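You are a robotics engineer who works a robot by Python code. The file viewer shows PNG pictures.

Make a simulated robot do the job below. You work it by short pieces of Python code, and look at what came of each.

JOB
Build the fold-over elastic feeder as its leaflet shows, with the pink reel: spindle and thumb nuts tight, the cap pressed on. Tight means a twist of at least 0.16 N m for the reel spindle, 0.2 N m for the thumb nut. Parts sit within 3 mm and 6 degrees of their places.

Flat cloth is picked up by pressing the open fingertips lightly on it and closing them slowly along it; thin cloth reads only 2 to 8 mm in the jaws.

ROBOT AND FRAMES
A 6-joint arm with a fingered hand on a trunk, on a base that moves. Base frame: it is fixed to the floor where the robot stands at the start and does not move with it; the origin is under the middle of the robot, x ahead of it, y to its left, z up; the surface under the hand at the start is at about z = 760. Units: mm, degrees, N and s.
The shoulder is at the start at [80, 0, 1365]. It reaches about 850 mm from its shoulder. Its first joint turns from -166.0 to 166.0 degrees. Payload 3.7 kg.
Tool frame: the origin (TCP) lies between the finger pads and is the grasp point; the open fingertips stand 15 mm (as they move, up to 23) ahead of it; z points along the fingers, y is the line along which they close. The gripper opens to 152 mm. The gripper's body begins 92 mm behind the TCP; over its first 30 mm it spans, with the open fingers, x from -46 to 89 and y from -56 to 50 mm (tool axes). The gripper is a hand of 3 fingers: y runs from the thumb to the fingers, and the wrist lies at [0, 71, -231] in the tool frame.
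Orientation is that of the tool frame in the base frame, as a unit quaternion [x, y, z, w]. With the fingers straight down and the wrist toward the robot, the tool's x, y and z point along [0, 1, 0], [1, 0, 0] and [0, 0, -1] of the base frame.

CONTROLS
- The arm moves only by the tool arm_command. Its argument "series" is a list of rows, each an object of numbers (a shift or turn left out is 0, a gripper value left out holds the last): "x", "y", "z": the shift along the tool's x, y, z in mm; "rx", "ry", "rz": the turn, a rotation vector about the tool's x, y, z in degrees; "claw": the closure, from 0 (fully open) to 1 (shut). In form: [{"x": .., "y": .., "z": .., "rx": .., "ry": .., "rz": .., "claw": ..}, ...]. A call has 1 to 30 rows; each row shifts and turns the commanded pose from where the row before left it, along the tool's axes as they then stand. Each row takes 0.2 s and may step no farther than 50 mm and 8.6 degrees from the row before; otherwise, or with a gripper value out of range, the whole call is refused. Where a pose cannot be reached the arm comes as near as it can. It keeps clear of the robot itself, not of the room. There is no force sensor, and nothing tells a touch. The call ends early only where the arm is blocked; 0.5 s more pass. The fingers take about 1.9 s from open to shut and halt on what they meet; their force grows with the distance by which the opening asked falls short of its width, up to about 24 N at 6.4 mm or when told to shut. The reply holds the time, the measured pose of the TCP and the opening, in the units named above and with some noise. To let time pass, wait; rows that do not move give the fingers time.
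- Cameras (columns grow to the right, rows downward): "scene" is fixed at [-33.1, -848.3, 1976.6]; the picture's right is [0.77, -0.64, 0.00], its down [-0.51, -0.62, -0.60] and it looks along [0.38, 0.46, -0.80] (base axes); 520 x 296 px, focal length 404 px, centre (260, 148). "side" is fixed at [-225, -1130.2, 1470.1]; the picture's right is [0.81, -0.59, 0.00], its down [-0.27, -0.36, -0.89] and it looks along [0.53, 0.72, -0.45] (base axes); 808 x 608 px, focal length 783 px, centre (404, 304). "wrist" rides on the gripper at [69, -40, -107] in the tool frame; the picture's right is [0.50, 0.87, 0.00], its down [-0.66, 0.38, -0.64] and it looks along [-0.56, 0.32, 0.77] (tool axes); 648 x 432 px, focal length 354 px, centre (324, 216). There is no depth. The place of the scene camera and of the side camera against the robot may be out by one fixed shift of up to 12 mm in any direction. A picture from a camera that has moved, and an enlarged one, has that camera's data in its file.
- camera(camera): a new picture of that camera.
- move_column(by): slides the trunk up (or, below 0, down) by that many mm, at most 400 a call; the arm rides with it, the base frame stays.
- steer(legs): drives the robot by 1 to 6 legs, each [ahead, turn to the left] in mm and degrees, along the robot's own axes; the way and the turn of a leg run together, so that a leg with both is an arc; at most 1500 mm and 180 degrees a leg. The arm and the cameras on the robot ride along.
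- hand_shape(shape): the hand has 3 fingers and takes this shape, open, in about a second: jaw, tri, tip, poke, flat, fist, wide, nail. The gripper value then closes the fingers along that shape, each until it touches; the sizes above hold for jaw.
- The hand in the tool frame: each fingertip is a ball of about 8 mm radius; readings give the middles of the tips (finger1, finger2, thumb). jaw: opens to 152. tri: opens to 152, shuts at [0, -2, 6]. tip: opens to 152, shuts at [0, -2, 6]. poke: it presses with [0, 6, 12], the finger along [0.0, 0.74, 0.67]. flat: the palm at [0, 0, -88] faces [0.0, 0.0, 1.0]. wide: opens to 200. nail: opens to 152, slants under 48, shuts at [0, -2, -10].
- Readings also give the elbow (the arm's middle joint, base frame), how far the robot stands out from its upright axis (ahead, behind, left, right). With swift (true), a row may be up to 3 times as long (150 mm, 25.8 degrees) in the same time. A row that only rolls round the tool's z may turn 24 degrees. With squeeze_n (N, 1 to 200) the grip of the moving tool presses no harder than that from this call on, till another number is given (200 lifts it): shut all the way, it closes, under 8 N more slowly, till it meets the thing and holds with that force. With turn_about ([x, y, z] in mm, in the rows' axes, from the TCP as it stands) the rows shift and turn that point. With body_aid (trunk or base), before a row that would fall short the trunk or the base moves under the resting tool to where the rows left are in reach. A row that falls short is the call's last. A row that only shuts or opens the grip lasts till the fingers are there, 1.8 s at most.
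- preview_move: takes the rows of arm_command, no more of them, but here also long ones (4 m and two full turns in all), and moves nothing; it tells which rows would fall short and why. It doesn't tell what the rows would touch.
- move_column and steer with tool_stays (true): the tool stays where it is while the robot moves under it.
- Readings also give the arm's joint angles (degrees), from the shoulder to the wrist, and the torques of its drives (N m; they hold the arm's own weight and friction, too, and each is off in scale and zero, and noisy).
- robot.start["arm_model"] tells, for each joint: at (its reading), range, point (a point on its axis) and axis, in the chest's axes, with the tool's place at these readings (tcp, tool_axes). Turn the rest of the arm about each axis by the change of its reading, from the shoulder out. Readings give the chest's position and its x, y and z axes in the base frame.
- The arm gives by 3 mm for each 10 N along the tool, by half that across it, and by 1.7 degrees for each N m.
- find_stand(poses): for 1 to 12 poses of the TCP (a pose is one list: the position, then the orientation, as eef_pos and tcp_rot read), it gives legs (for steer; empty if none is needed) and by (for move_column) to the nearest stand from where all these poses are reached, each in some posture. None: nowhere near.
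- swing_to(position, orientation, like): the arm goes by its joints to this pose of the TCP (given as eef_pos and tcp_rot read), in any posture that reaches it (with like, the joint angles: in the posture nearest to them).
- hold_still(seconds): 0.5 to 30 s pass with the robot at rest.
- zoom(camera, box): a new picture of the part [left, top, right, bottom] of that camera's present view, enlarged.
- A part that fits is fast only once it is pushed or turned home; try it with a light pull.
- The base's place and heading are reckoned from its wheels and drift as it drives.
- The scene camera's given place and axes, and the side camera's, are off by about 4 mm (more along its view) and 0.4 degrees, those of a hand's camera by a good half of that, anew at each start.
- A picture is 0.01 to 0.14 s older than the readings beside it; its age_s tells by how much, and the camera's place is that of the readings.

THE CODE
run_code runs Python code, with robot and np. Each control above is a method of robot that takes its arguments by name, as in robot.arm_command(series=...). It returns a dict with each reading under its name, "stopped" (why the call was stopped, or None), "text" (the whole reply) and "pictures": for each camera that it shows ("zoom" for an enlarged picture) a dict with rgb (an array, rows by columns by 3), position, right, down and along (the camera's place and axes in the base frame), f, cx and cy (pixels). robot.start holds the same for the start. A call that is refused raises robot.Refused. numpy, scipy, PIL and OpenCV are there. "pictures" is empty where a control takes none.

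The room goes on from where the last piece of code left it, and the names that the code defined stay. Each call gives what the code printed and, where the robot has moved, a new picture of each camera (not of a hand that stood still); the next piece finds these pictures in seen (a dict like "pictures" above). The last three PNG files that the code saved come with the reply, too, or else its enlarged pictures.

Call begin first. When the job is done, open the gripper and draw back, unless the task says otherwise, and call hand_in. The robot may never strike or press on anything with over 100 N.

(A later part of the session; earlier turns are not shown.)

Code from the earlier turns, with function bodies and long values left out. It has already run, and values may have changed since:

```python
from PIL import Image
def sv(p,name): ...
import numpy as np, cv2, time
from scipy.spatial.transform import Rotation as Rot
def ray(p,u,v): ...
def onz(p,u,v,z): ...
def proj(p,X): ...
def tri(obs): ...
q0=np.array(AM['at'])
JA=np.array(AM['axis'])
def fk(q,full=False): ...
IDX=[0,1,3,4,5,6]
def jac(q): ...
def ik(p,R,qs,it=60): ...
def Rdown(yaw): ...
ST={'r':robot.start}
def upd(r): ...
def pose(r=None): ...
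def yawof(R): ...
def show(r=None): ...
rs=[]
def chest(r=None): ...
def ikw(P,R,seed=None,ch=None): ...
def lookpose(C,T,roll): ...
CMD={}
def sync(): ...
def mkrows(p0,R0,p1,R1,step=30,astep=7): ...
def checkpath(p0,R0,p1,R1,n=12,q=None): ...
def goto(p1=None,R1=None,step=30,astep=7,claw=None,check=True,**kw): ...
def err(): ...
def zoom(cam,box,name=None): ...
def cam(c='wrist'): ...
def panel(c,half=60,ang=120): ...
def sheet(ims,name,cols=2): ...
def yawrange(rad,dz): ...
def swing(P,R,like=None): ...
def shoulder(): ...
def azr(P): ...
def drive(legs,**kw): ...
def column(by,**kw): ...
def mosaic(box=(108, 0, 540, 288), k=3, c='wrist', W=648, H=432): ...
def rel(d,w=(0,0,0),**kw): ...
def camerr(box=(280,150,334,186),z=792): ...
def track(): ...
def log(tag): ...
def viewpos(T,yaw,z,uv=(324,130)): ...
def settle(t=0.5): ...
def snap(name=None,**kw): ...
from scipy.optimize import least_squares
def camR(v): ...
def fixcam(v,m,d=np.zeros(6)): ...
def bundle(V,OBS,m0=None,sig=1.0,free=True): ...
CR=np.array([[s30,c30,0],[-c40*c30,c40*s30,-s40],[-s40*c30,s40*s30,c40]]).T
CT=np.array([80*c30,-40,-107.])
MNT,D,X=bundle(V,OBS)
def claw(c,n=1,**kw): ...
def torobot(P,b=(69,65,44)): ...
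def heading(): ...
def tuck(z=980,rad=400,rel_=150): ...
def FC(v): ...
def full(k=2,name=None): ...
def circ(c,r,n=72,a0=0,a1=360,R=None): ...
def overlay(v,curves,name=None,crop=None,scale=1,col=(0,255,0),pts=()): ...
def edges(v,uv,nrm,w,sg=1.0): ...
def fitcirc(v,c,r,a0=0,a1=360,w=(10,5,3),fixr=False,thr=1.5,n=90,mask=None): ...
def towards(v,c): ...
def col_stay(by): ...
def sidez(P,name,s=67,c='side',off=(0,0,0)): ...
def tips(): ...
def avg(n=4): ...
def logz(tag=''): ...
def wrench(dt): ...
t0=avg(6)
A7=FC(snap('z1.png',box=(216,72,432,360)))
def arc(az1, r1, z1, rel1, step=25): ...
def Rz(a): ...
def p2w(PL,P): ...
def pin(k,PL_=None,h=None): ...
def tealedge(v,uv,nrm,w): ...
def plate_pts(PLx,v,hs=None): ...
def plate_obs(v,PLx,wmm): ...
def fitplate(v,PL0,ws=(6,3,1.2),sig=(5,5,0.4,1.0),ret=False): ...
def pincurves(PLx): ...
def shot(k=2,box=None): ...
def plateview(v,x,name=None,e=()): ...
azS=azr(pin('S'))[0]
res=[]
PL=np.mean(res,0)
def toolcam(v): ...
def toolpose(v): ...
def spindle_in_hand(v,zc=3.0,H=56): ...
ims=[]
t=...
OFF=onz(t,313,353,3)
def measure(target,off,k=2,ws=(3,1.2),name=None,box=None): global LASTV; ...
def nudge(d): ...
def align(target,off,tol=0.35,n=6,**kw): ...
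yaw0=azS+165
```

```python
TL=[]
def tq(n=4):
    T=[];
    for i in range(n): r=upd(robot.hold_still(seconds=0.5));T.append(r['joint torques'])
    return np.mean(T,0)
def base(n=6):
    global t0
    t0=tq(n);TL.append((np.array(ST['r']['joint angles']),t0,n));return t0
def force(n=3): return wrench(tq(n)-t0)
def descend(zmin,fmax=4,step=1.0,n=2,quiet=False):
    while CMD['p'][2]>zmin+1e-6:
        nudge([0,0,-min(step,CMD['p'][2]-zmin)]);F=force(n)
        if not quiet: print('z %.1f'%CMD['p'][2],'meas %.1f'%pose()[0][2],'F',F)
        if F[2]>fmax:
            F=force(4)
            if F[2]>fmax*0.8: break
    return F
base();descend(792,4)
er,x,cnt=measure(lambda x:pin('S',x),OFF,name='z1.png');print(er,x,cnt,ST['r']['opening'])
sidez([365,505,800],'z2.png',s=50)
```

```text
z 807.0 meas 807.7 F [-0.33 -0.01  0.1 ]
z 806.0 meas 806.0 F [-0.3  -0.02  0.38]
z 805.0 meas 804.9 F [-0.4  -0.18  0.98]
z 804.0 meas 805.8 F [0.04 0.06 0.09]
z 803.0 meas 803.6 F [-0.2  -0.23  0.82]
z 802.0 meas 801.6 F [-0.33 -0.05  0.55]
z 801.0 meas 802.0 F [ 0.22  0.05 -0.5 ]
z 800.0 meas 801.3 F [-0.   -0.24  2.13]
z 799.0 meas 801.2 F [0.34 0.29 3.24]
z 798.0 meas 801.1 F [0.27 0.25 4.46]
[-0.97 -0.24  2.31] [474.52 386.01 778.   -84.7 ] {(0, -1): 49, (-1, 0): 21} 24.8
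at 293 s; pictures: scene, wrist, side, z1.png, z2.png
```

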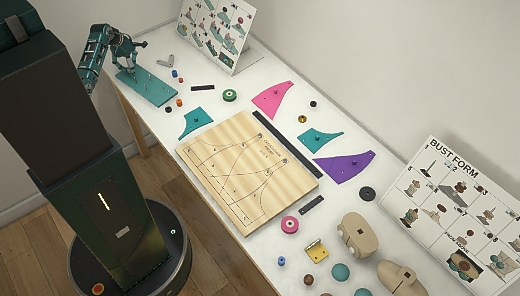

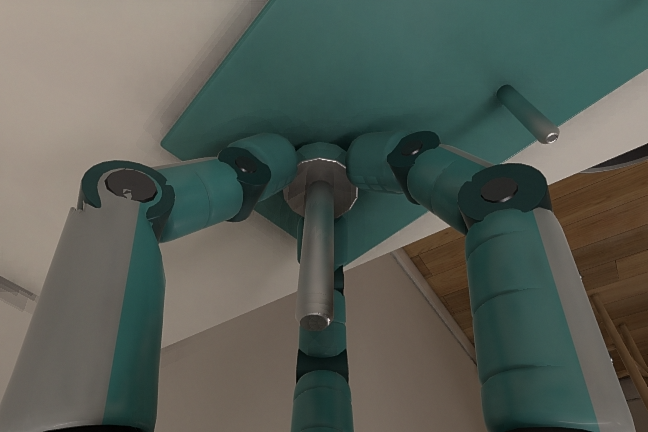

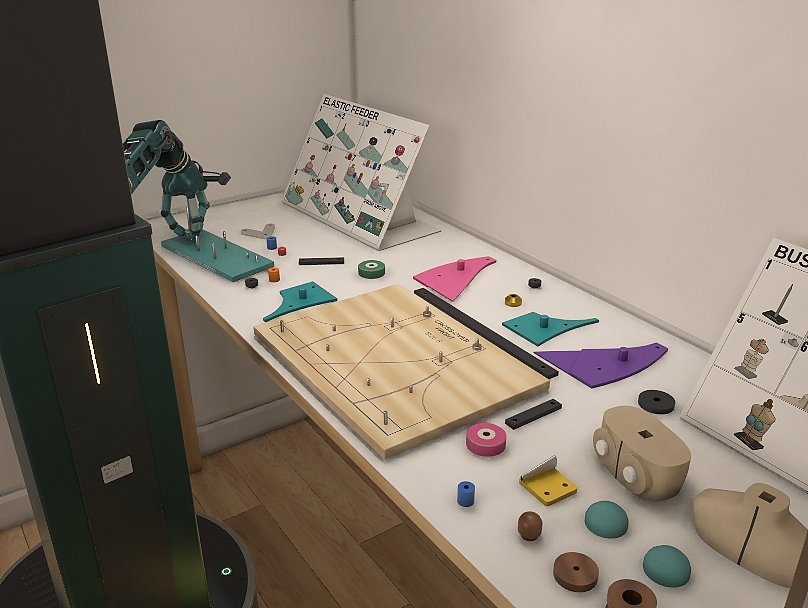

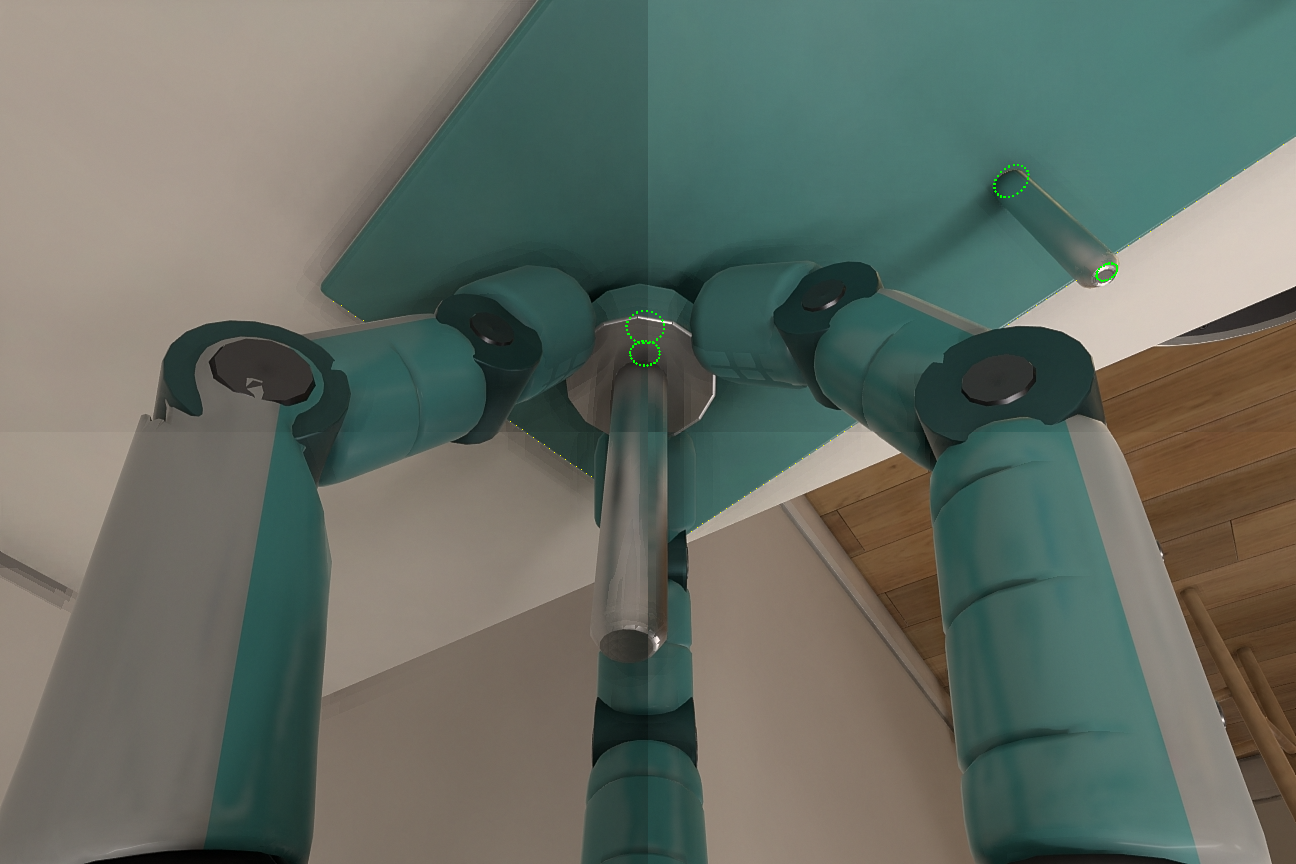

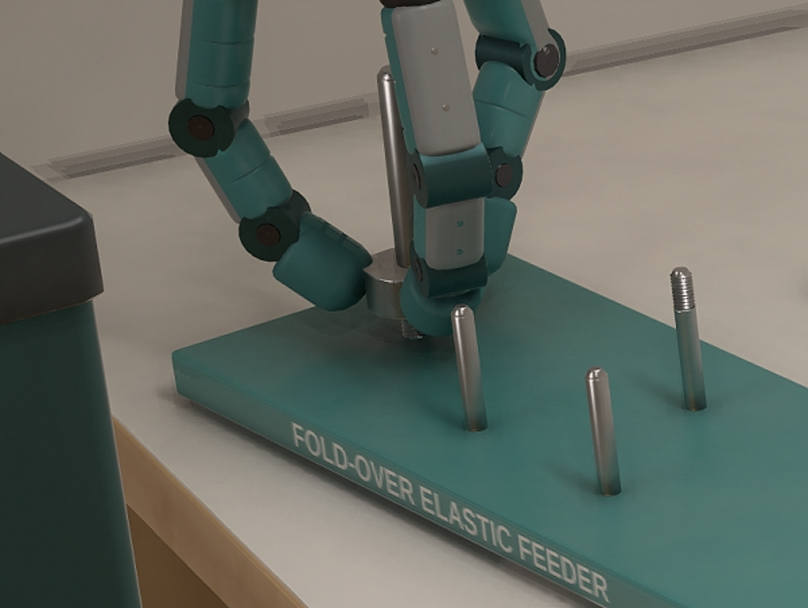

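```python
nudge([0,0,3.5]);print(force())
er=align(lambda x:pin('S',x),OFF);print(force())
descend(794,4.5)
er,x,cnt=measure(lambda x:pin('S',x),OFF);print(er,x,cnt,ST['r']['opening'])
zoom('wrist',[216,120,432,345],'z1.png');sidez([365,505,800],'z2.png',s=50)
```

```text
[-0.3  -0.37  0.89]
align [-1.12  0.85  0.3 ] plate [474.45 386.2  778.   -84.64] {(0, -1): 51, (-1, 0): 22}
align [0.69 0.36 1.36] plate [474.69 386.25 778.   -84.7 ] {(0, -1): 49, (-1, 0): 23}
align [ 1.18 -0.34  0.71] plate [474.48 385.41 778.   -84.64] {(0, -1): 51, (-1, 0): 23}
align [-0.36 -0.44  1.12] plate [473.91 385.01 778.   -84.63] {(0, -1): 51, (-1, 0): 23}
align [0.28 0.34 1.59] plate [474.63 385.38 777.99 -84.58] {(0, -1): 50, (-1, 0): 22}
align [-0.5   0.59  1.  ] plate [474.04 385.59 778.   -84.57] {(0, -1): 50, (-1, 0): 22}
[-0.27 -0.1   0.46]
z 800.5 meas 801.3 F [-1.53 -0.33  2.17]
z 799.5 meas 801.1 F [-0.72 -0.59  0.19]
z 798.5 meas 798.5 F [-1.91 -1.05  1.11]
z 797.5 meas 797.9 F [-5.02 -1.59  1.51]
z 796.5 meas 797.8 F [-2.65 -1.14  2.17]
z 795.5 meas 797.5 F [-0.98 -0.56  3.7 ]
z 794.5 meas 795.9 F [-3.9  -1.27  5.57]
[ 0.59 -1.7   7.7 ] [474.83 385.72 777.99 -84.69] {(0, -1): 46, (-1, 0): 21} 24.8
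at 319 s; pictures: scene, wrist, side, z1.png, z2.png
```

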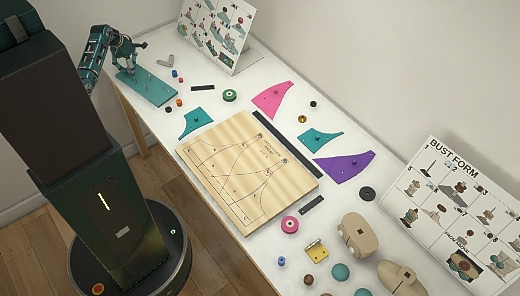

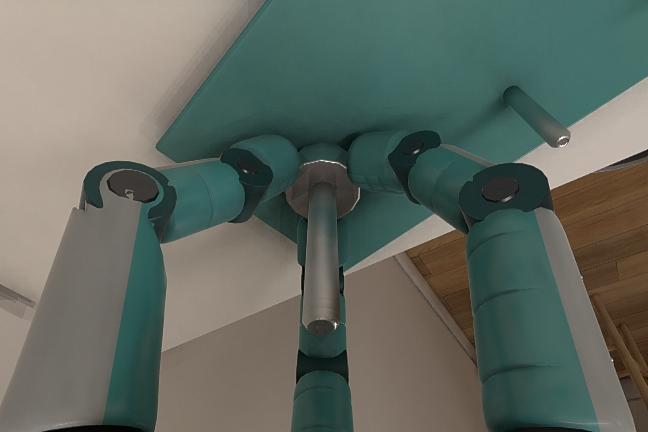

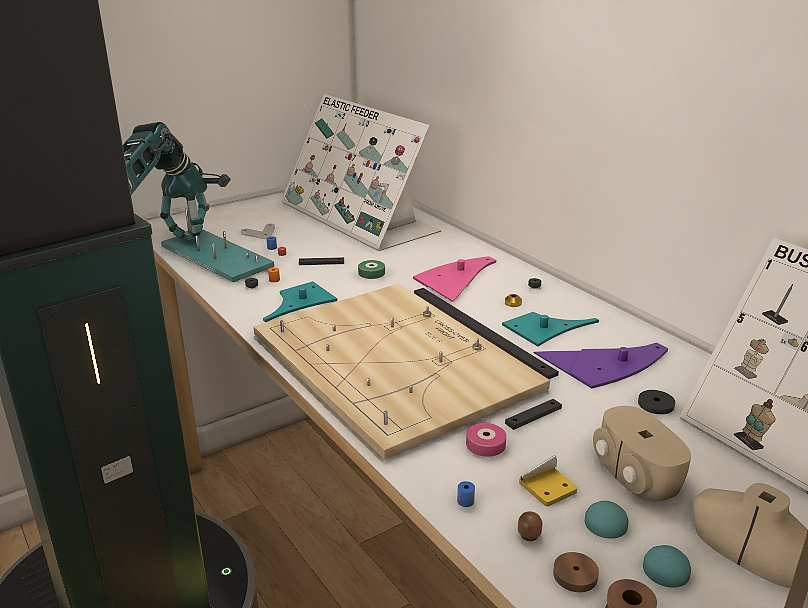

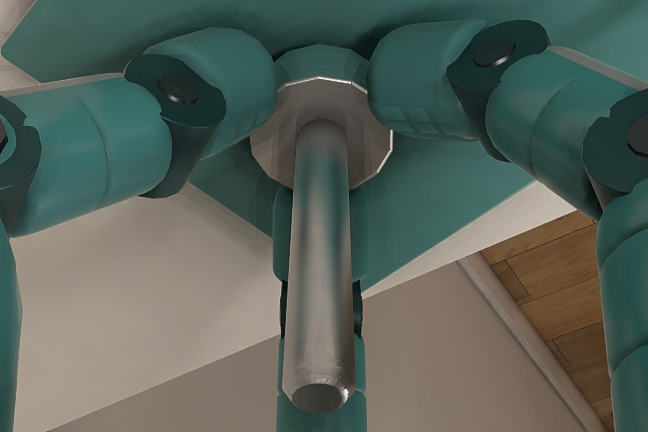

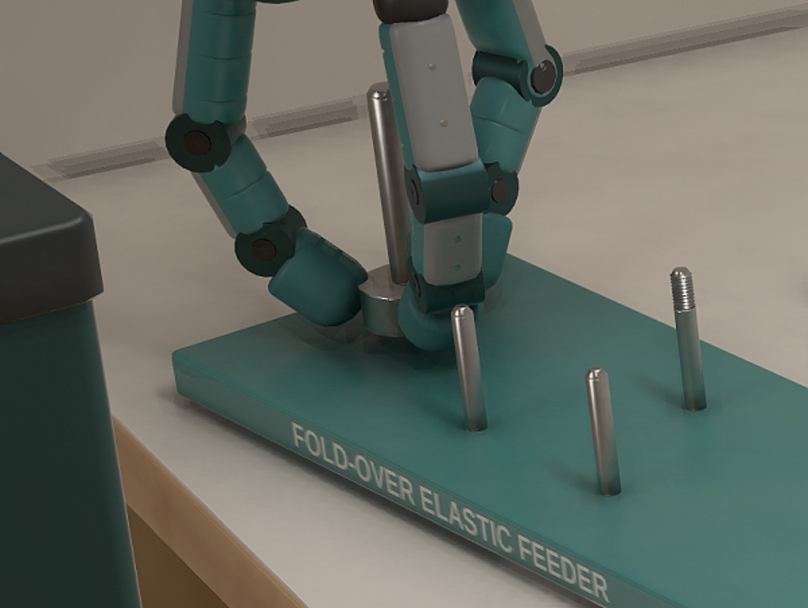

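```python
def wrench6(dt,q=None):
    q=np.array(ST['r']['joint angles'] if q is None else q);p,R,J=jac(q);J=J.copy();J[:3]/=1000
    c,CA=chest();sg=np.array([.25,.2,.3,.05,.04,.04])/2
    A=-J.T/sg[:,None];b=np.array(dt)[IDX]/sg
    reg=np.diag([1/20,1/20,1/20,1/.12,1/.12,1/1.0])
    W=np.linalg.lstsq(np.r_[A,reg],np.r_[b,np.zeros(6)],rcond=None)[0]
    return CA@W[:3],CA@W[3:]
print(wrench6(tq(6)-t0))
nudge([-0.4,-0.5,0.5]);print(wrench6(tq(6)-t0))
LOG=[];ims=[]
y=yaw0
for k in range(7):
    y-=15;goto(CMD['p']+[0,0,-0.1],y,astep=5,check=False);t=tq(4)
    LOG.append((y,np.array(ST['r']['joint angles']),t));print('%.0f'%y,pose()[0],err()[1],t,ST['r']['opening'])
    ims.append(Image.fromarray(zoom('wrist',[243,125,405,233])['rgb']).resize((486,324)))
sheet(ims,'z1.png',3);sidez([365,505,800],'z2.png',s=50)
```

```text
(array([-2.62, -0.74,  4.64]), array([-0.04,  0.23, -0.02]))
(array([-0.11, -0.  ,  3.11]), array([-0.03,  0.18,  0.01]))
185 [464.5 484.7 795.7] [ 0.35 -0.63 -0.2 ] [-1.23  8.89  0.66  3.71 -0.7   0.09 -0.04] 24.7
170 [464.7 484.8 795.7] [-0.03 -0.32 -0.05] [-1.1  10.18  0.82  4.11 -1.13  0.64  0.  ] 25.2
155 [464.4 484.8 795.6] [ 0.25 -0.39 -0.07] [-1.33  9.86  0.85  3.84 -1.1  -0.05 -0.07] 25.3
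140 [464.3 484.6 795.5] [ 0.14 -0.57 -0.11] [-1.13  9.94  1.19  3.49 -1.12 -0.79 -0.2 ] 25.2
125 [464.6 484.5 795.7] [-0.04 -0.25  0.15] [-0.77 11.15  0.89  3.44 -1.45 -0.87 -0.09] 24.3
110 [464.2 484.6 795.7] [-0.05 -0.36  0.04] [-1.32 11.79  0.99  3.15 -0.98 -1.41 -0.18] 24.5
95 [463.5 483.3 796.9] [ 0.24 -0.33 -0.19] [-1.26 12.24  1.    2.91 -0.8  -1.82 -0.14] 24.3
at 348 s; pictures: scene, wrist, side, z1.png, z2.png
```

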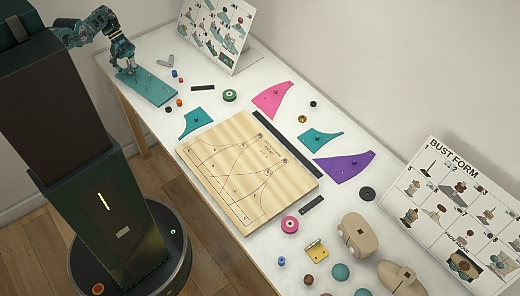

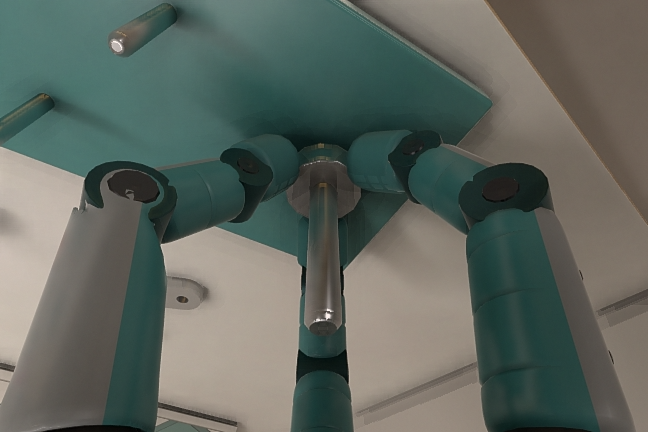

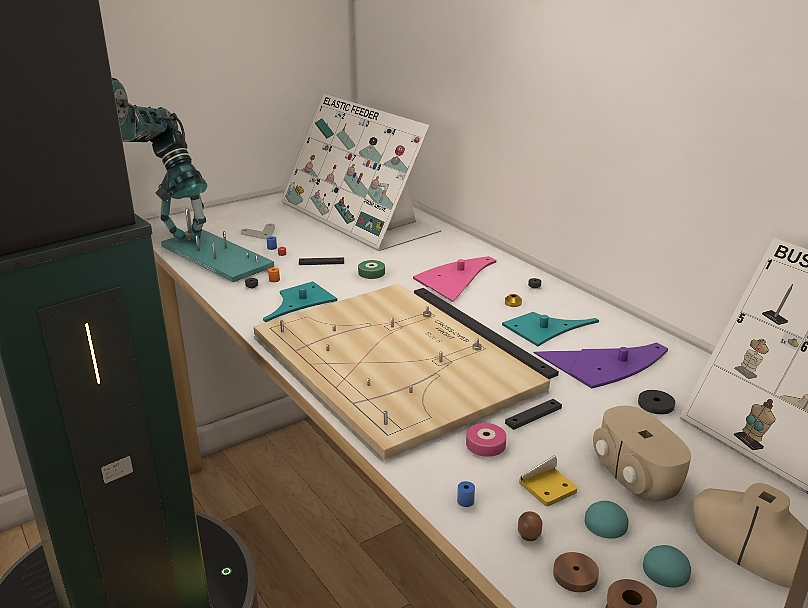

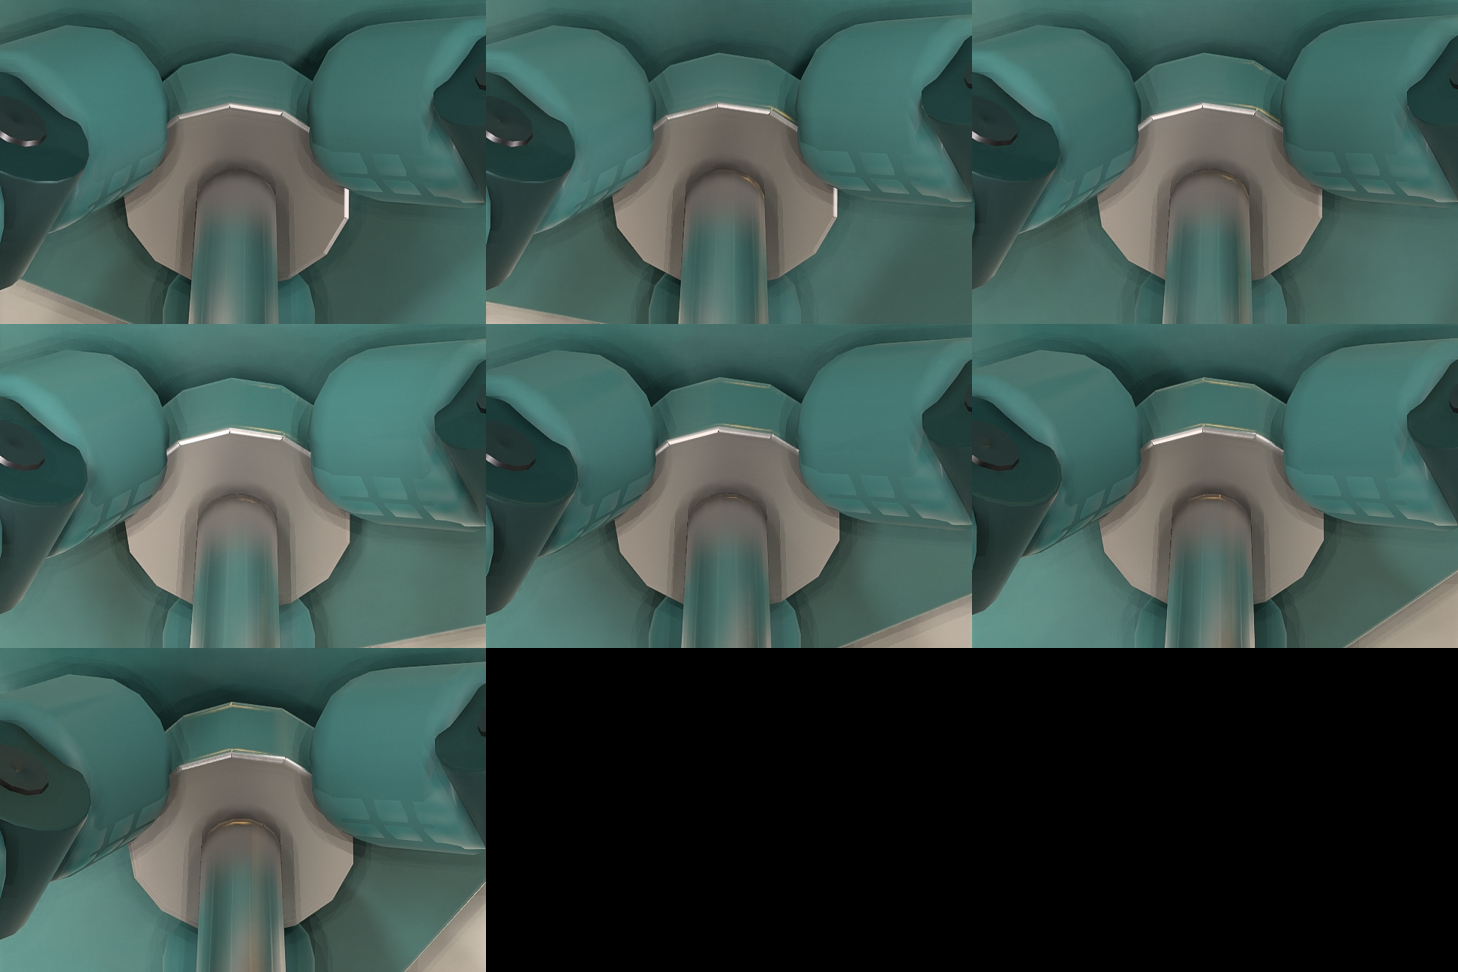

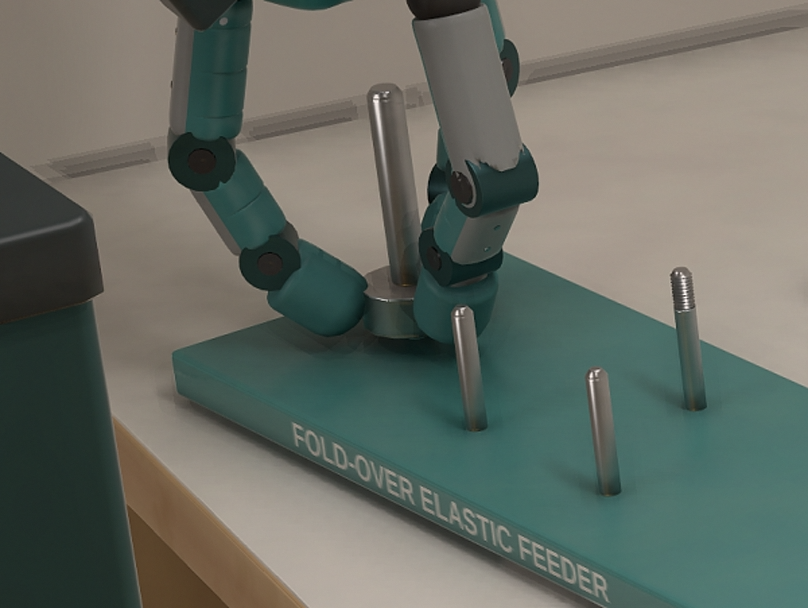

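```python
def spz():
    z=zoom('side',[160,195,227.3,245.7]); return z
ims=[Image.fromarray(spz()['rgb']).crop((150,50,600,608))]
tA=tq(4)
nudge([0,0,2]);tB=tq(4);ims.append(Image.fromarray(spz()['rgb']).crop((150,50,600,608)))
nudge([0,0,2]);tC=tq(4);ims.append(Image.fromarray(spz()['rgb']).crop((150,50,600,608)));print(pose()[0])
nudge([0,0,-2.5])
claw(0.75);base();print(wrench(tA-t0),wrench(tB-t0),wrench(tC-t0))
ims.append(Image.fromarray(spz()['rgb']).crop((150,50,600,608)))
sheet(ims,'z1.png',4)
for yy,q,t in LOG[::-1]:
    goto(None,yy,check=False);base(6);F,M=wrench6(t-t0,q);print('%.0f'%yy,F,M,t-t0)
goto(None,yaw0,check=False);base(6);show()
```

```text
[464.2 484.8 799. ]
[ 2.57  3.53 -0.78] [ 1.75  2.42 -4.78] [ 1.09  1.85 -7.91]
95 [ 2.93  2.9  -0.49] [0.1  0.13 0.11] [ 0.41 -1.85  0.01 -0.69 -0.15 -1.02 -0.13]
110 [ 2.23  2.9  -0.86] [-0.01  0.03  0.09] [ 0.66 -1.32  0.14 -0.63 -0.19 -0.85 -0.2 ]
125 [0.79 2.69 0.54] [0.18 0.26 0.06] [ 0.82 -1.42  0.05 -0.61 -0.62 -0.5  -0.09]
140 [1.34 2.85 0.9 ] [-0.01  0.05  0.07] [ 0.87 -1.87  0.09 -0.77 -0.26 -0.65 -0.21]
155 [-0.52  1.28  2.2 ] [0.07 0.15 0.01] [ 0.63 -1.33  0.03 -0.59 -0.33 -0.1  -0.08]
170 [-2.77 -0.07  2.94] [0.12 0.13 0.01] [ 0.69 -0.45 -0.02 -0.43 -0.41  0.39  0.  ]
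185 [0.22 1.41 2.05] [-0.05  0.02  0.08] [ 0.63 -1.54 -0.14 -0.73 -0.15 -0.35 -0.04]
t 392.0 p [466.2 483.5 796.1] yaw -160.5 z [  0.2   0.1 -57.3] open 37.6 q [51.4, 26.7, 0.0, 78.3, -12.2, -66.5, -161.5] base [39.1, 114.1, 88.3] chest [39.7, 110.2, 1283.6]
at 392 s; pictures: scene, wrist, side, z1.png
```

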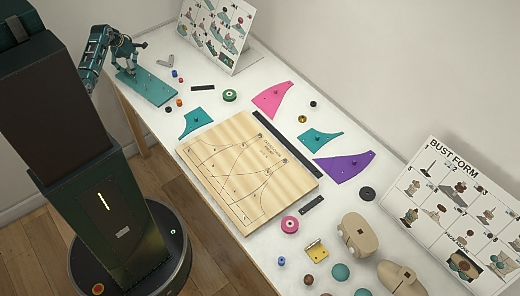

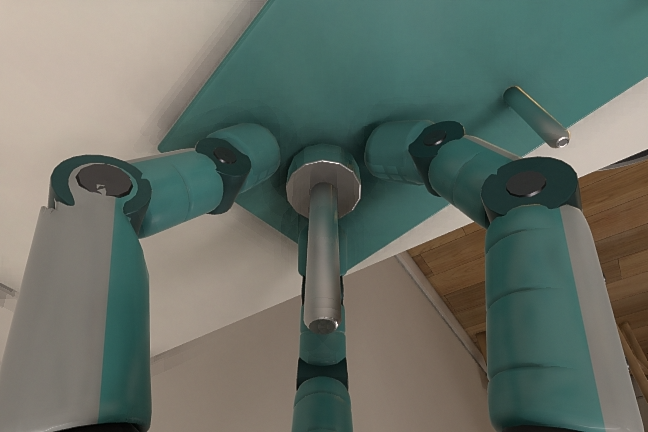

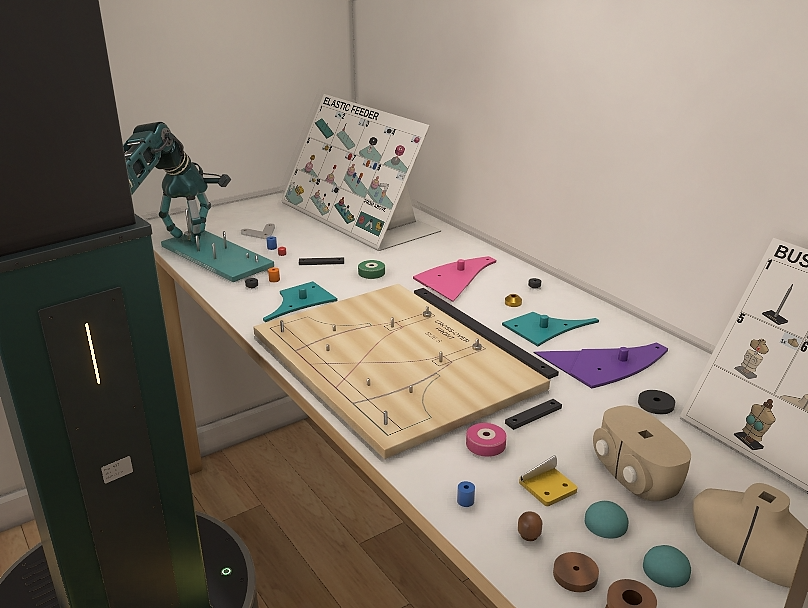

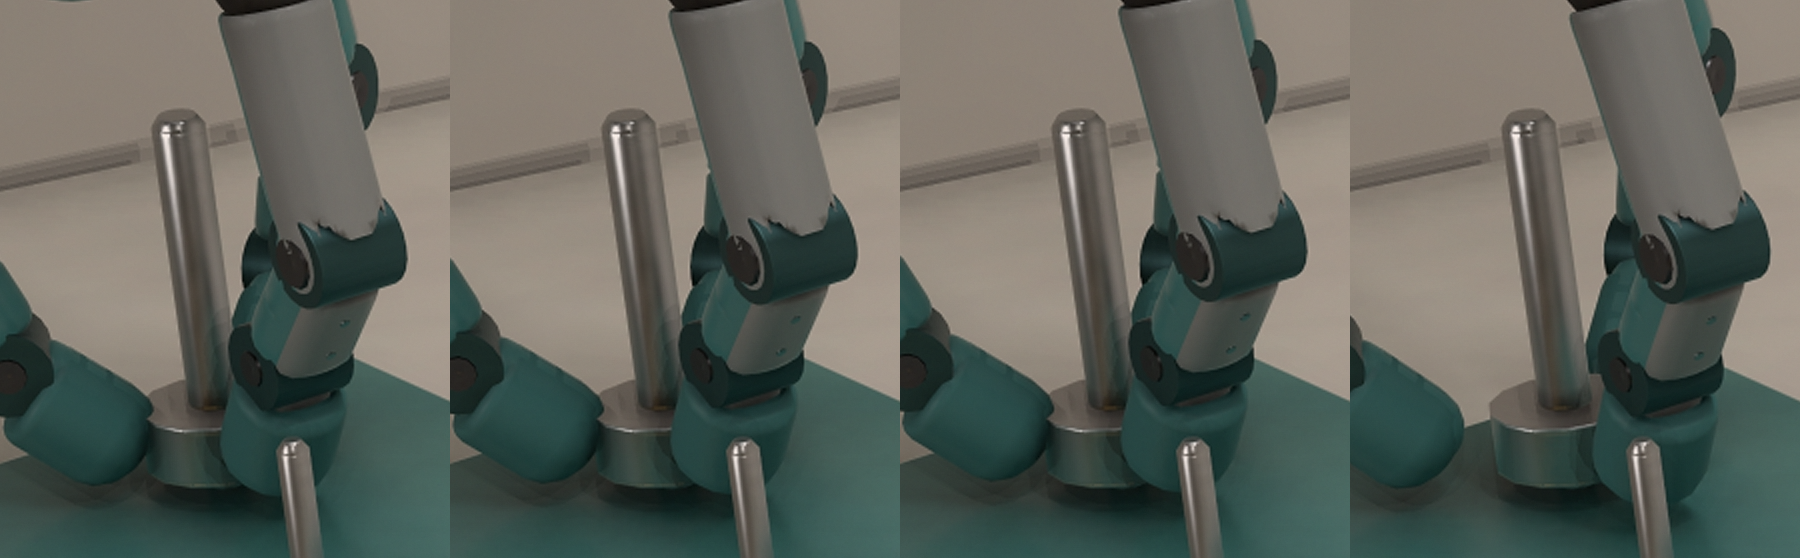

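```python
def linkRs(q):
    R=np.eye(3);Rs=[];ax=[]
    for i in range(7):
        ax.append(R@JA[i])
        if i!=2: R=R@Rot.from_rotvec(JA[i]/np.linalg.norm(JA[i])*np.radians(q[i]-q0[i])).as_matrix()
        Rs.append(R)
    return Rs,ax
LK=[1,3,4,5,6]
def greg(q):
    Rs,ax=linkRs(q);Y=np.zeros((7,15))
    for i in LK:
        for n,j in enumerate(LK):
            if j>=i: Y[i,3*n:3*n+3]=np.cross([0,0,1.],ax[i])@Rs[j]
    return Y
SGT=np.array([.3,.25,.15,.35,.06,.04,.04])
GM={}
def fitgrav():
    Ys=np.array([greg(q) for q,t,n in TL]);T=np.array([t for q,t,n in TL]);w=np.sqrt([n for q,t,n in TL])[:,None]/SGT
    def f(x): return np.r_[((x[15:22]*(Ys@x[:15])+x[22:]-T)*w).ravel(),(x[15:22]-1)/.08,x[:15]/10,x[22:]/np.array([3,3,3,3,.5,.5,.5])]
    s=least_squares(f,GM.get('x',np.r_[np.zeros(15),np.ones(7),np.zeros(7)]));GM['x']=s.x
    return np.sqrt(np.mean(s.fun[:T.size].reshape(-1,7)**2,0))
def grav(q=None):
    x=GM['x'];return x[15:22]*(greg(np.array(ST['r']['joint angles'] if q is None else q))@x[:15])+x[22:]
TL=TL[1:]
TL+= [(np.array(robot.start['joint angles']),np.mean([r['joint torques'] for r in rs],0),6)]
print(fitgrav(),GM['x'][15:])
def FM(n=4): return wrench6(tq(n)-grav())
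def collar_img(): return Image.fromarray(zoom('wrist',[243,125,405,233])['rgb']).resize((405,270))
def stroke(y_end,dy=15,Mstop=0.3,Fz=1.5,n=4,ims=None,gain=0.15):
    y=yawof(CMD['R']);y=y_end+(y-y_end)%360;out=[]
    while y>y_end+0.1:
        y-=min(dy,y-y_end);goto(None,y,astep=5,check=False);F,M=FM(n)
        if M[2]>Mstop*0.6: F,M=FM(10)
        print('%.0f'%y,'p',pose()[0],'F',F,'Mz %.2f'%M[2],'yawerr %.2f'%err()[1][2],ST['r']['opening']);out.append(M[2])
        if ims is not None: ims.append(collar_img())
        if M[2]>Mstop: break
        d=np.clip(np.r_[gain*F[:2],0.3*(F[2]-Fz)],-0.6,0.6);CMD_d=d
        nudge(d)
    return out
t=toolcam(shot(3,(216,72,432,216)));print(fitcirc(t,[0,0,3],14,-180,120,w=(8,5,3))[:3])
nudge([0.2,0.3,-0.8]);claw(1.0,squeeze_n=14);print(FM())
ims=[];stroke(yaw0-110,ims=ims);sheet(ims,'z1.png',4)
Image.fromarray(spz()['rgb']).save('z2.png')
```

```text
[1.   0.75 1.68 0.59 0.6  0.59 0.66] [ 1.    0.99  1.    0.98  1.    1.04  1.   -1.84 -3.9   0.89 -1.31 -0.29 -0.3   0.03]
(array([-1.21,  1.06,  3.  ]), np.float64(14.364235212654132), 0.8555555555555555)
(array([ 0.16, -0.09, -0.15]), array([ 0.03,  0.02, -0.04]))
185 p [465.5 483.3 796.1] F [ 2.65  1.72 -2.46] Mz 0.13 yawerr 0.13 23.4
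170 p [465.5 483.4 795.7] F [-0.83  0.03  0.29] Mz 0.05 yawerr 0.12 23.7
155 p [465.1 483.3 795.4] F [ 1.16 -1.1   2.61] Mz -0.05 yawerr 0.18 23.8
140 p [465.1 483.5 795.8] F [-1.05 -2.69 -0.38] Mz -0.09 yawerr -0.11 23.6
125 p [464.8 483.7 795.8] F [-0.83 -0.13  0.6 ] Mz -0.01 yawerr 0.26 23.9
110 p [464.5 483.8 795.5] F [-0.91 -0.93  3.56] Mz -0.03 yawerr -0.20 23.9
95 p [464.3 481.7 795.6] F [ 0.16  3.55 -1.96] Mz 0.04 yawerr -0.07 24.4
90 p [464.3 481.9 795.5] F [-0.11  1.12 -0.43] Mz 0.03 yawerr 4.93 24.5
at 427 s; pictures: scene, wrist, side, z1.png, z2.png
```

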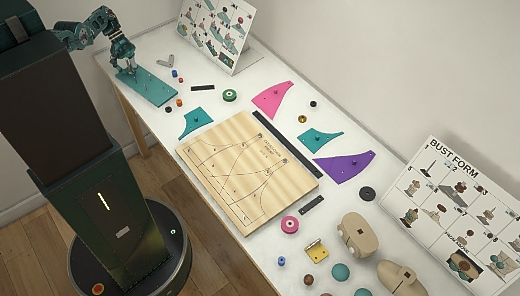

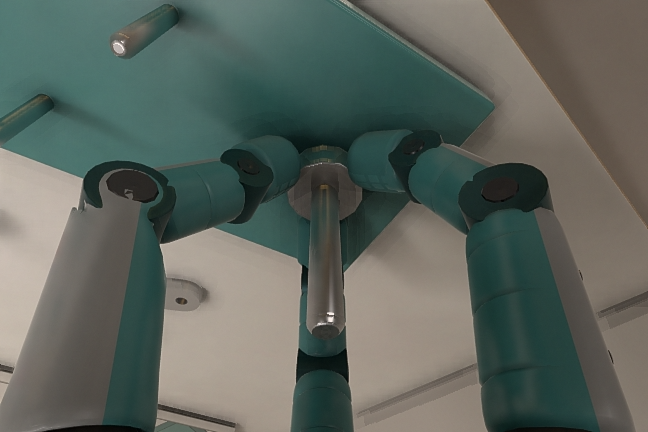

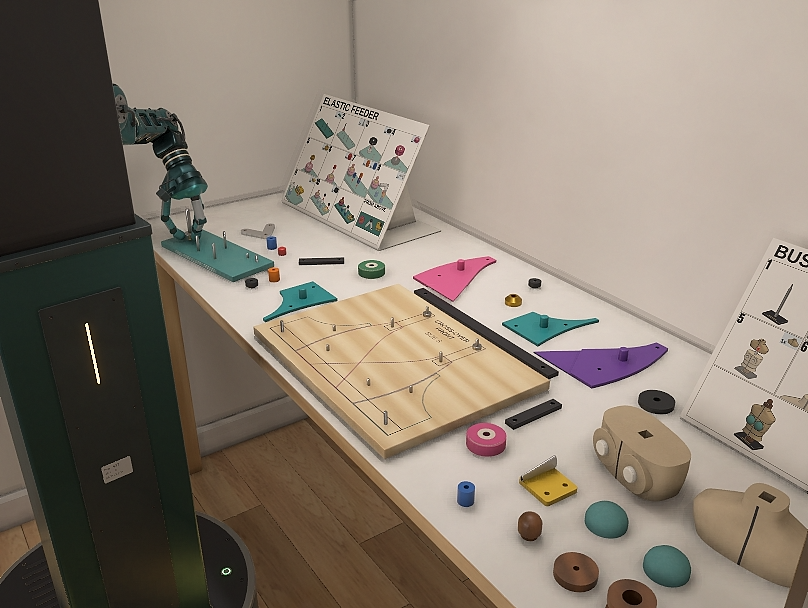

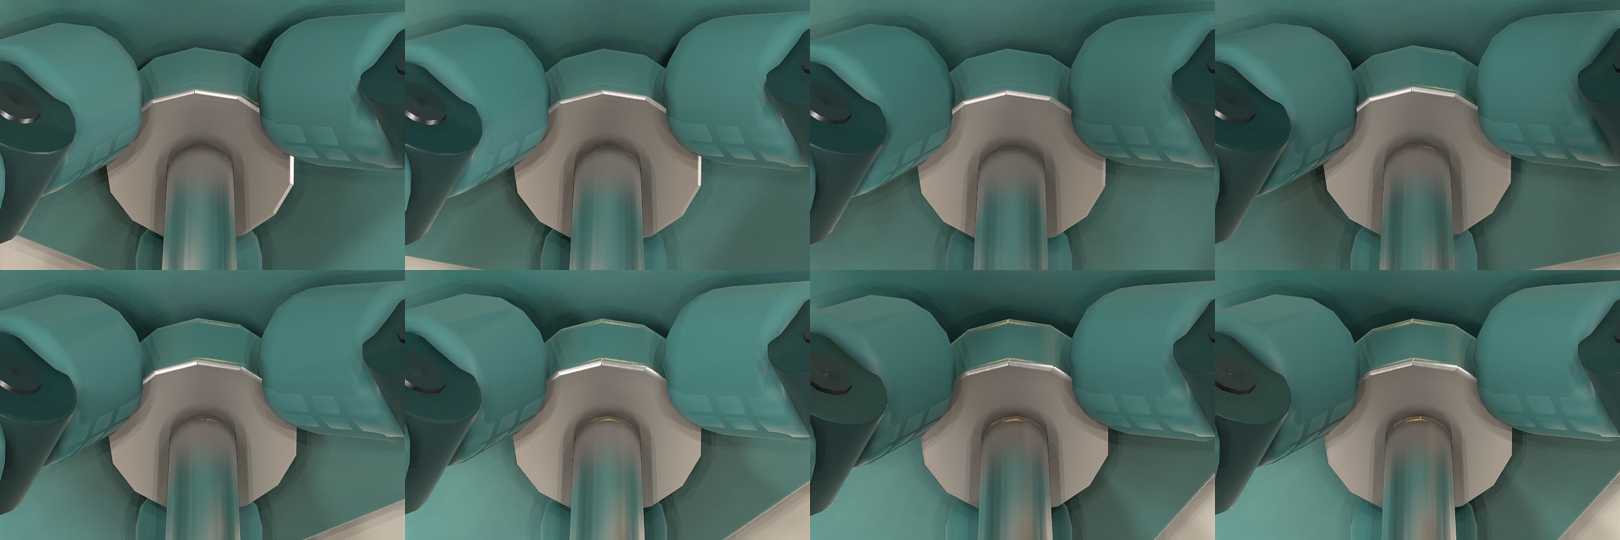

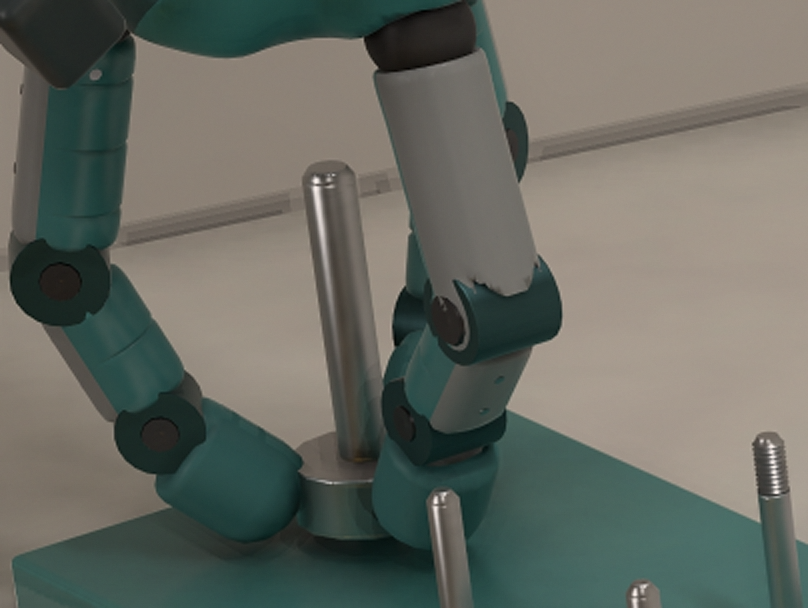

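```python
ref=cv2.cvtColor(spz()['rgb'],cv2.COLOR_RGB2GRAY).astype(np.float32);tmS=ref[150:200,295:365]
def sp_drop():
    g=cv2.cvtColor(spz()['rgb'],cv2.COLOR_RGB2GRAY).astype(np.float32);m=cv2.matchTemplate(g[120:240,275:390],tmS,cv2.TM_CCOEFF_NORMED);_,mx,_,l=cv2.minMaxLoc(m)
    return round((l[1]-30)/4.87,2),l[0]-20,round(mx,2)
def fixyaw():
    e=err()[1][2]
    if abs(e)>0.8: print('resync yaw',e);CMD['R']=Rdown(yawof(CMD['R'])+e)
def regrip(y,opn=0.75,sq=14,z=None):
    claw(opn);base(4)
    goto(None,yawof(CMD['R'])+20,check=False);settle();fixyaw()
    if z is not None: nudge([0,0,z-CMD['p'][2]])
    goto(None,y,check=False);base(4);fixyaw();fitgrav()
    claw(1.0,squeeze_n=sq)
for s_ in range(3):
    regrip(yaw0,z=max(CMD['p'][2]-0.3,794.0));print('grip',FM(),err())
    o=stroke(yaw0-100,dy=20,Mstop=0.22);print('drop',sp_drop())
    if max(o)>0.22: break
Image.fromarray(spz()['rgb']).save('z2.png')
```

```text
resync yaw 4.94
grip (array([ 1.93,  0.78, -1.38]), array([ 0.08, -0.08,  0.02])) (array([-0.29, -1.1 ,  1.2 ]), array([ 0.28, -0.2 , -0.03]))
180 p [465.3 481.8 795.1] F [0.44 1.17 0.14] Mz 0.06 yawerr 0.34 25.5
160 p [465.1 481.8 795. ] F [-1.24  1.94 -1.99] Mz 0.07 yawerr -0.02 25.4
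140 p [462.9 482.3 795.5] F [ 1.63  3.22 -1.09] Mz 0.08 yawerr 0.04 25.1
120 p [462.7 482.5 795.3] F [ 0.2   3.21 -0.72] Mz 0.08 yawerr 0.25 25.4
100 p [462.8 483.3 795. ] F [-1.38  1.69  0.87] Mz -0.02 yawerr 0.21 25.6
drop (0.41, 0, 0.95)
grip (array([ 1.91,  1.05, -0.74]), array([-0.  , -0.01,  0.02])) (array([-1.84,  0.22,  4.2 ]), array([ 0.15, -0.39,  0.29]))
180 p [463.7 484.7 797.9] F [ 4.66  2.4  -1.49] Mz 0.13 yawerr 0.18 22.0
160 p [465.2 484.5 796.3] F [1.1  0.44 0.36] Mz 0.01 yawerr 0.39 22.3
140 p [464.9 484.9 796.1] F [ 1.19 -1.87  0.36] Mz 0.04 yawerr 0.04 22.3
120 p [464.8 484.2 795.9] F [3.03 1.91 2.19] Mz 0.13 yawerr 0.14 22.2
100 p [464.1 484.2 796.7] F [0.05 0.18 0.28] Mz -0.02 yawerr 0.10 22.4
drop (0.82, 0, 0.96)
grip (array([ 0.12, -0.3 , -1.11]), array([-0.01, -0.12, -0.02])) (array([-2.65, -1.44,  3.2 ]), array([ 0.02, -0.57, -0.12]))
180 p [464.4 483.6 797.1] F [-3.86 -2.68 -0.33] Mz -0.12 yawerr 0.18 23.0
160 p [464.2 484.3 795.9] F [ 1.59 -1.62 -0.39] Mz -0.00 yawerr -0.18 23.2
140 p [464.3 483.8 795.5] F [-0.66  2.15  1.88] Mz 0.01 yawerr 0.04 23.1
120 p [464.3 484.1 795.7] F [-3.6  -0.55  1.64] Mz -0.10 yawerr 0.14 22.8
100 p [464.  484.4 795.7] F [-0.94 -0.14  0.2 ] Mz -0.04 yawerr 0.33 22.9
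drop (1.03, 1, 0.96)
at 528 s; pictures: scene, wrist, side, z2.png
```

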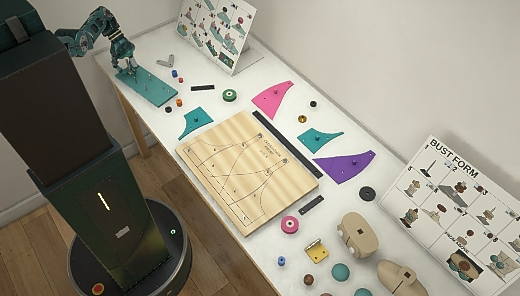

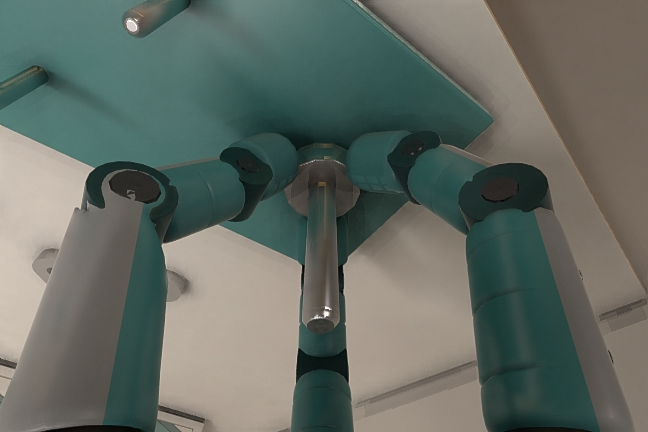

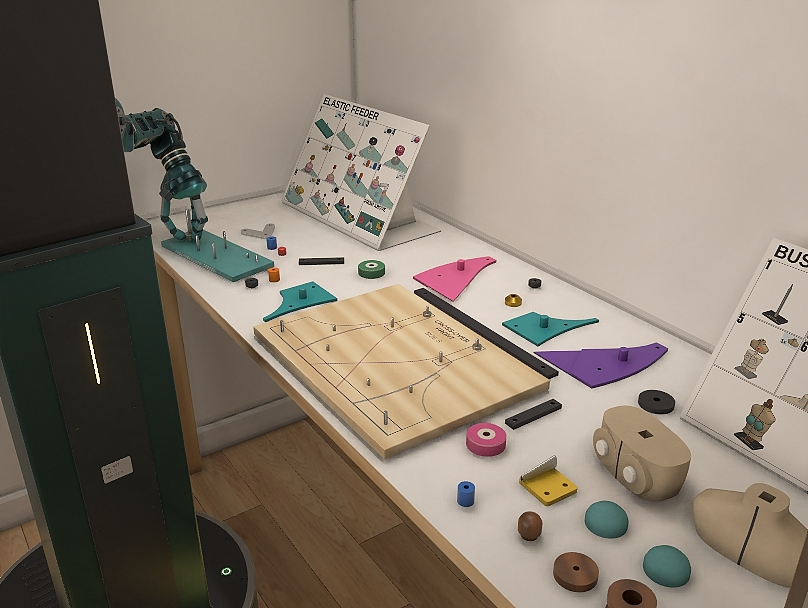

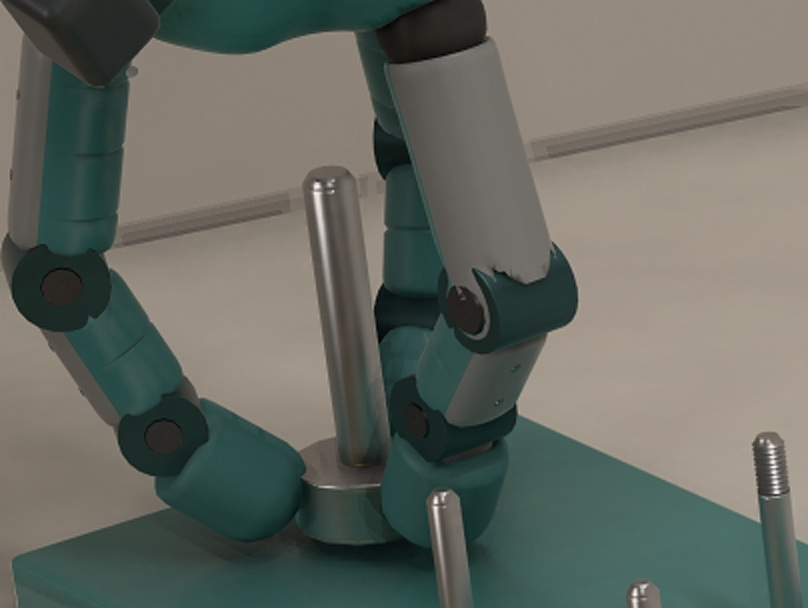

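```python
def resync(k=0.7):
    CMD['p']=CMD['p']+k*(pose()[0]-CMD['p'])
def place(P,tol=0.9,n=3):
    # bring the measured TCP to P
    for i in range(n):
        e=np.array(P)-pose()[0]
        if i==0: resync(1.0 if np.linalg.norm(pose()[0]-CMD['p'])>2.5 else 0.5); goto(P,step=5,check=False)
        elif np.linalg.norm(e)>tol*1.7: resync(0.6);goto(P,step=5,check=False)
        else: break
        settle()
def regrip(y,P,opn=0.75,sq=14):
    claw(opn);base(3)
    goto(None,yawof(CMD['R'])+20,check=False);settle();fixyaw()
    goto(None,y,check=False);settle();fixyaw();place(P);base(4);fitgrav()
    print('regrip at',pose()[0],'F',force(2))
    claw(1.0,squeeze_n=sq)
SC=np.array([464.3,483.6,794.2])
for s_ in range(4):
    regrip(yaw0,SC);print('grip',FM(),ST['r']['opening'])
    o=stroke(yaw0-100,dy=20,Mstop=0.22);print('drop',sp_drop())
    if max(o)>0.22: break
Image.fromarray(spz()['rgb']).save('z2.png')
```

```text
regrip at [464.9 483.4 794. ] F [-0.49 -0.08  0.43]
grip (array([ 0.77,  0.39, -0.93]), array([-0.06, -0.01, -0.01])) 21.2
180 p [464.8 483.5 793.5] F [-0.09  0.85  0.37] Mz -0.01 yawerr 0.26 21.5
160 p [464.6 483.8 793.5] F [-0.43  0.36  0.22] Mz 0.06 yawerr 0.30 21.2
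140 p [463.  483.3 793.6] F [ 2.29  2.63 -0.18] Mz 0.10 yawerr 0.14 22.1
120 p [463.3 483.8 793.7] F [-0.4  -0.16  0.38] Mz -0.03 yawerr 0.25 21.6
100 p [463.4 483.7 793.4] F [-1.75 -0.02  2.95] Mz -0.06 yawerr 0.44 21.2
drop (1.44, 1, 0.94)
regrip at [463.8 483.2 793.5] F [ 0.01  0.01 -0.24]
grip (array([ 4.14,  0.9 , -4.61]), array([-0.04, -0.09, -0.03])) 25.0
180 p [463.8 483.  793. ] F [ 3.32  0.09 -4.61] Mz 0.03 yawerr 0.02 25.0
160 p [464.9 483.9 793.3] F [-1.14 -1.73 -1.29] Mz -0.01 yawerr 0.30 25.1
140 p [464.4 483.6 792.8] F [ 1.76 -1.72  2.24] Mz 0.02 yawerr 0.14 24.2
120 p [464.3 483.6 793. ] F [-0.24 -0.01  0.35] Mz -0.03 yawerr 0.61 24.2
100 p [463.6 483.6 793.9] F [-0.39  0.48  0.42] Mz 0.02 yawerr 0.44 24.9
drop (1.64, 1, 0.96)
regrip at [464.7 483.2 792.8] F [-0.23  0.25  0.52]
grip (array([-1.08,  0.09, -0.02]), array([0.05, 0.01, 0.06])) 26.6
180 p [463.8 484.5 794.3] F [-3.91 -1.97 -4.47] Mz -0.02 yawerr 0.34 26.6
160 p [463.5 484.6 794.2] F [-3.26 -1.04 -3.81] Mz -0.02 yawerr 0.39 26.6
140 p [462.8 483.9 793.2] F [-1.69 -0.45 -5.63] Mz -0.01 yawerr 0.40 26.1
120 p [462.3 484.  792.8] F [ 1.81  3.18 -1.27] Mz 0.09 yawerr 0.25 26.5
100 p [462.2 484.5 792.7] F [ 2.34  4.43 -1.52] Mz 0.09 yawerr 0.21 26.6
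drop (2.05, 1, 0.95)
regrip at [464.2 483.2 793. ] F [ 0.12  0.14 -0.07]
grip (array([-0.65, -0.81,  0.08]), array([-0.01, -0.08, -0.05])) 25.8
180 p [464.1 482.8 793.2] F [-2.88 -1.36 -2.94] Mz 0.00 yawerr 0.42 25.8
160 p [462.2 483.2 792.8] F [ 2.93  1.83 -2.8 ] Mz 0.15 yawerr 0.39 25.6
140 p [463.1 483.1 793.8] F [-1.11  0.01 -1.47] Mz 0.01 yawerr 0.40 25.8
120 p [463.5 483.2 792.9] F [-2.25  0.92  1.12] Mz -0.06 yawerr 0.36 26.1
100 p [462.9 484.5 793.2] F [1.94 2.79 1.81] Mz 0.11 yawerr 0.21 26.8
drop (2.46, 1, 0.93)
at 688 s; pictures: scene, wrist, side, z2.png
```

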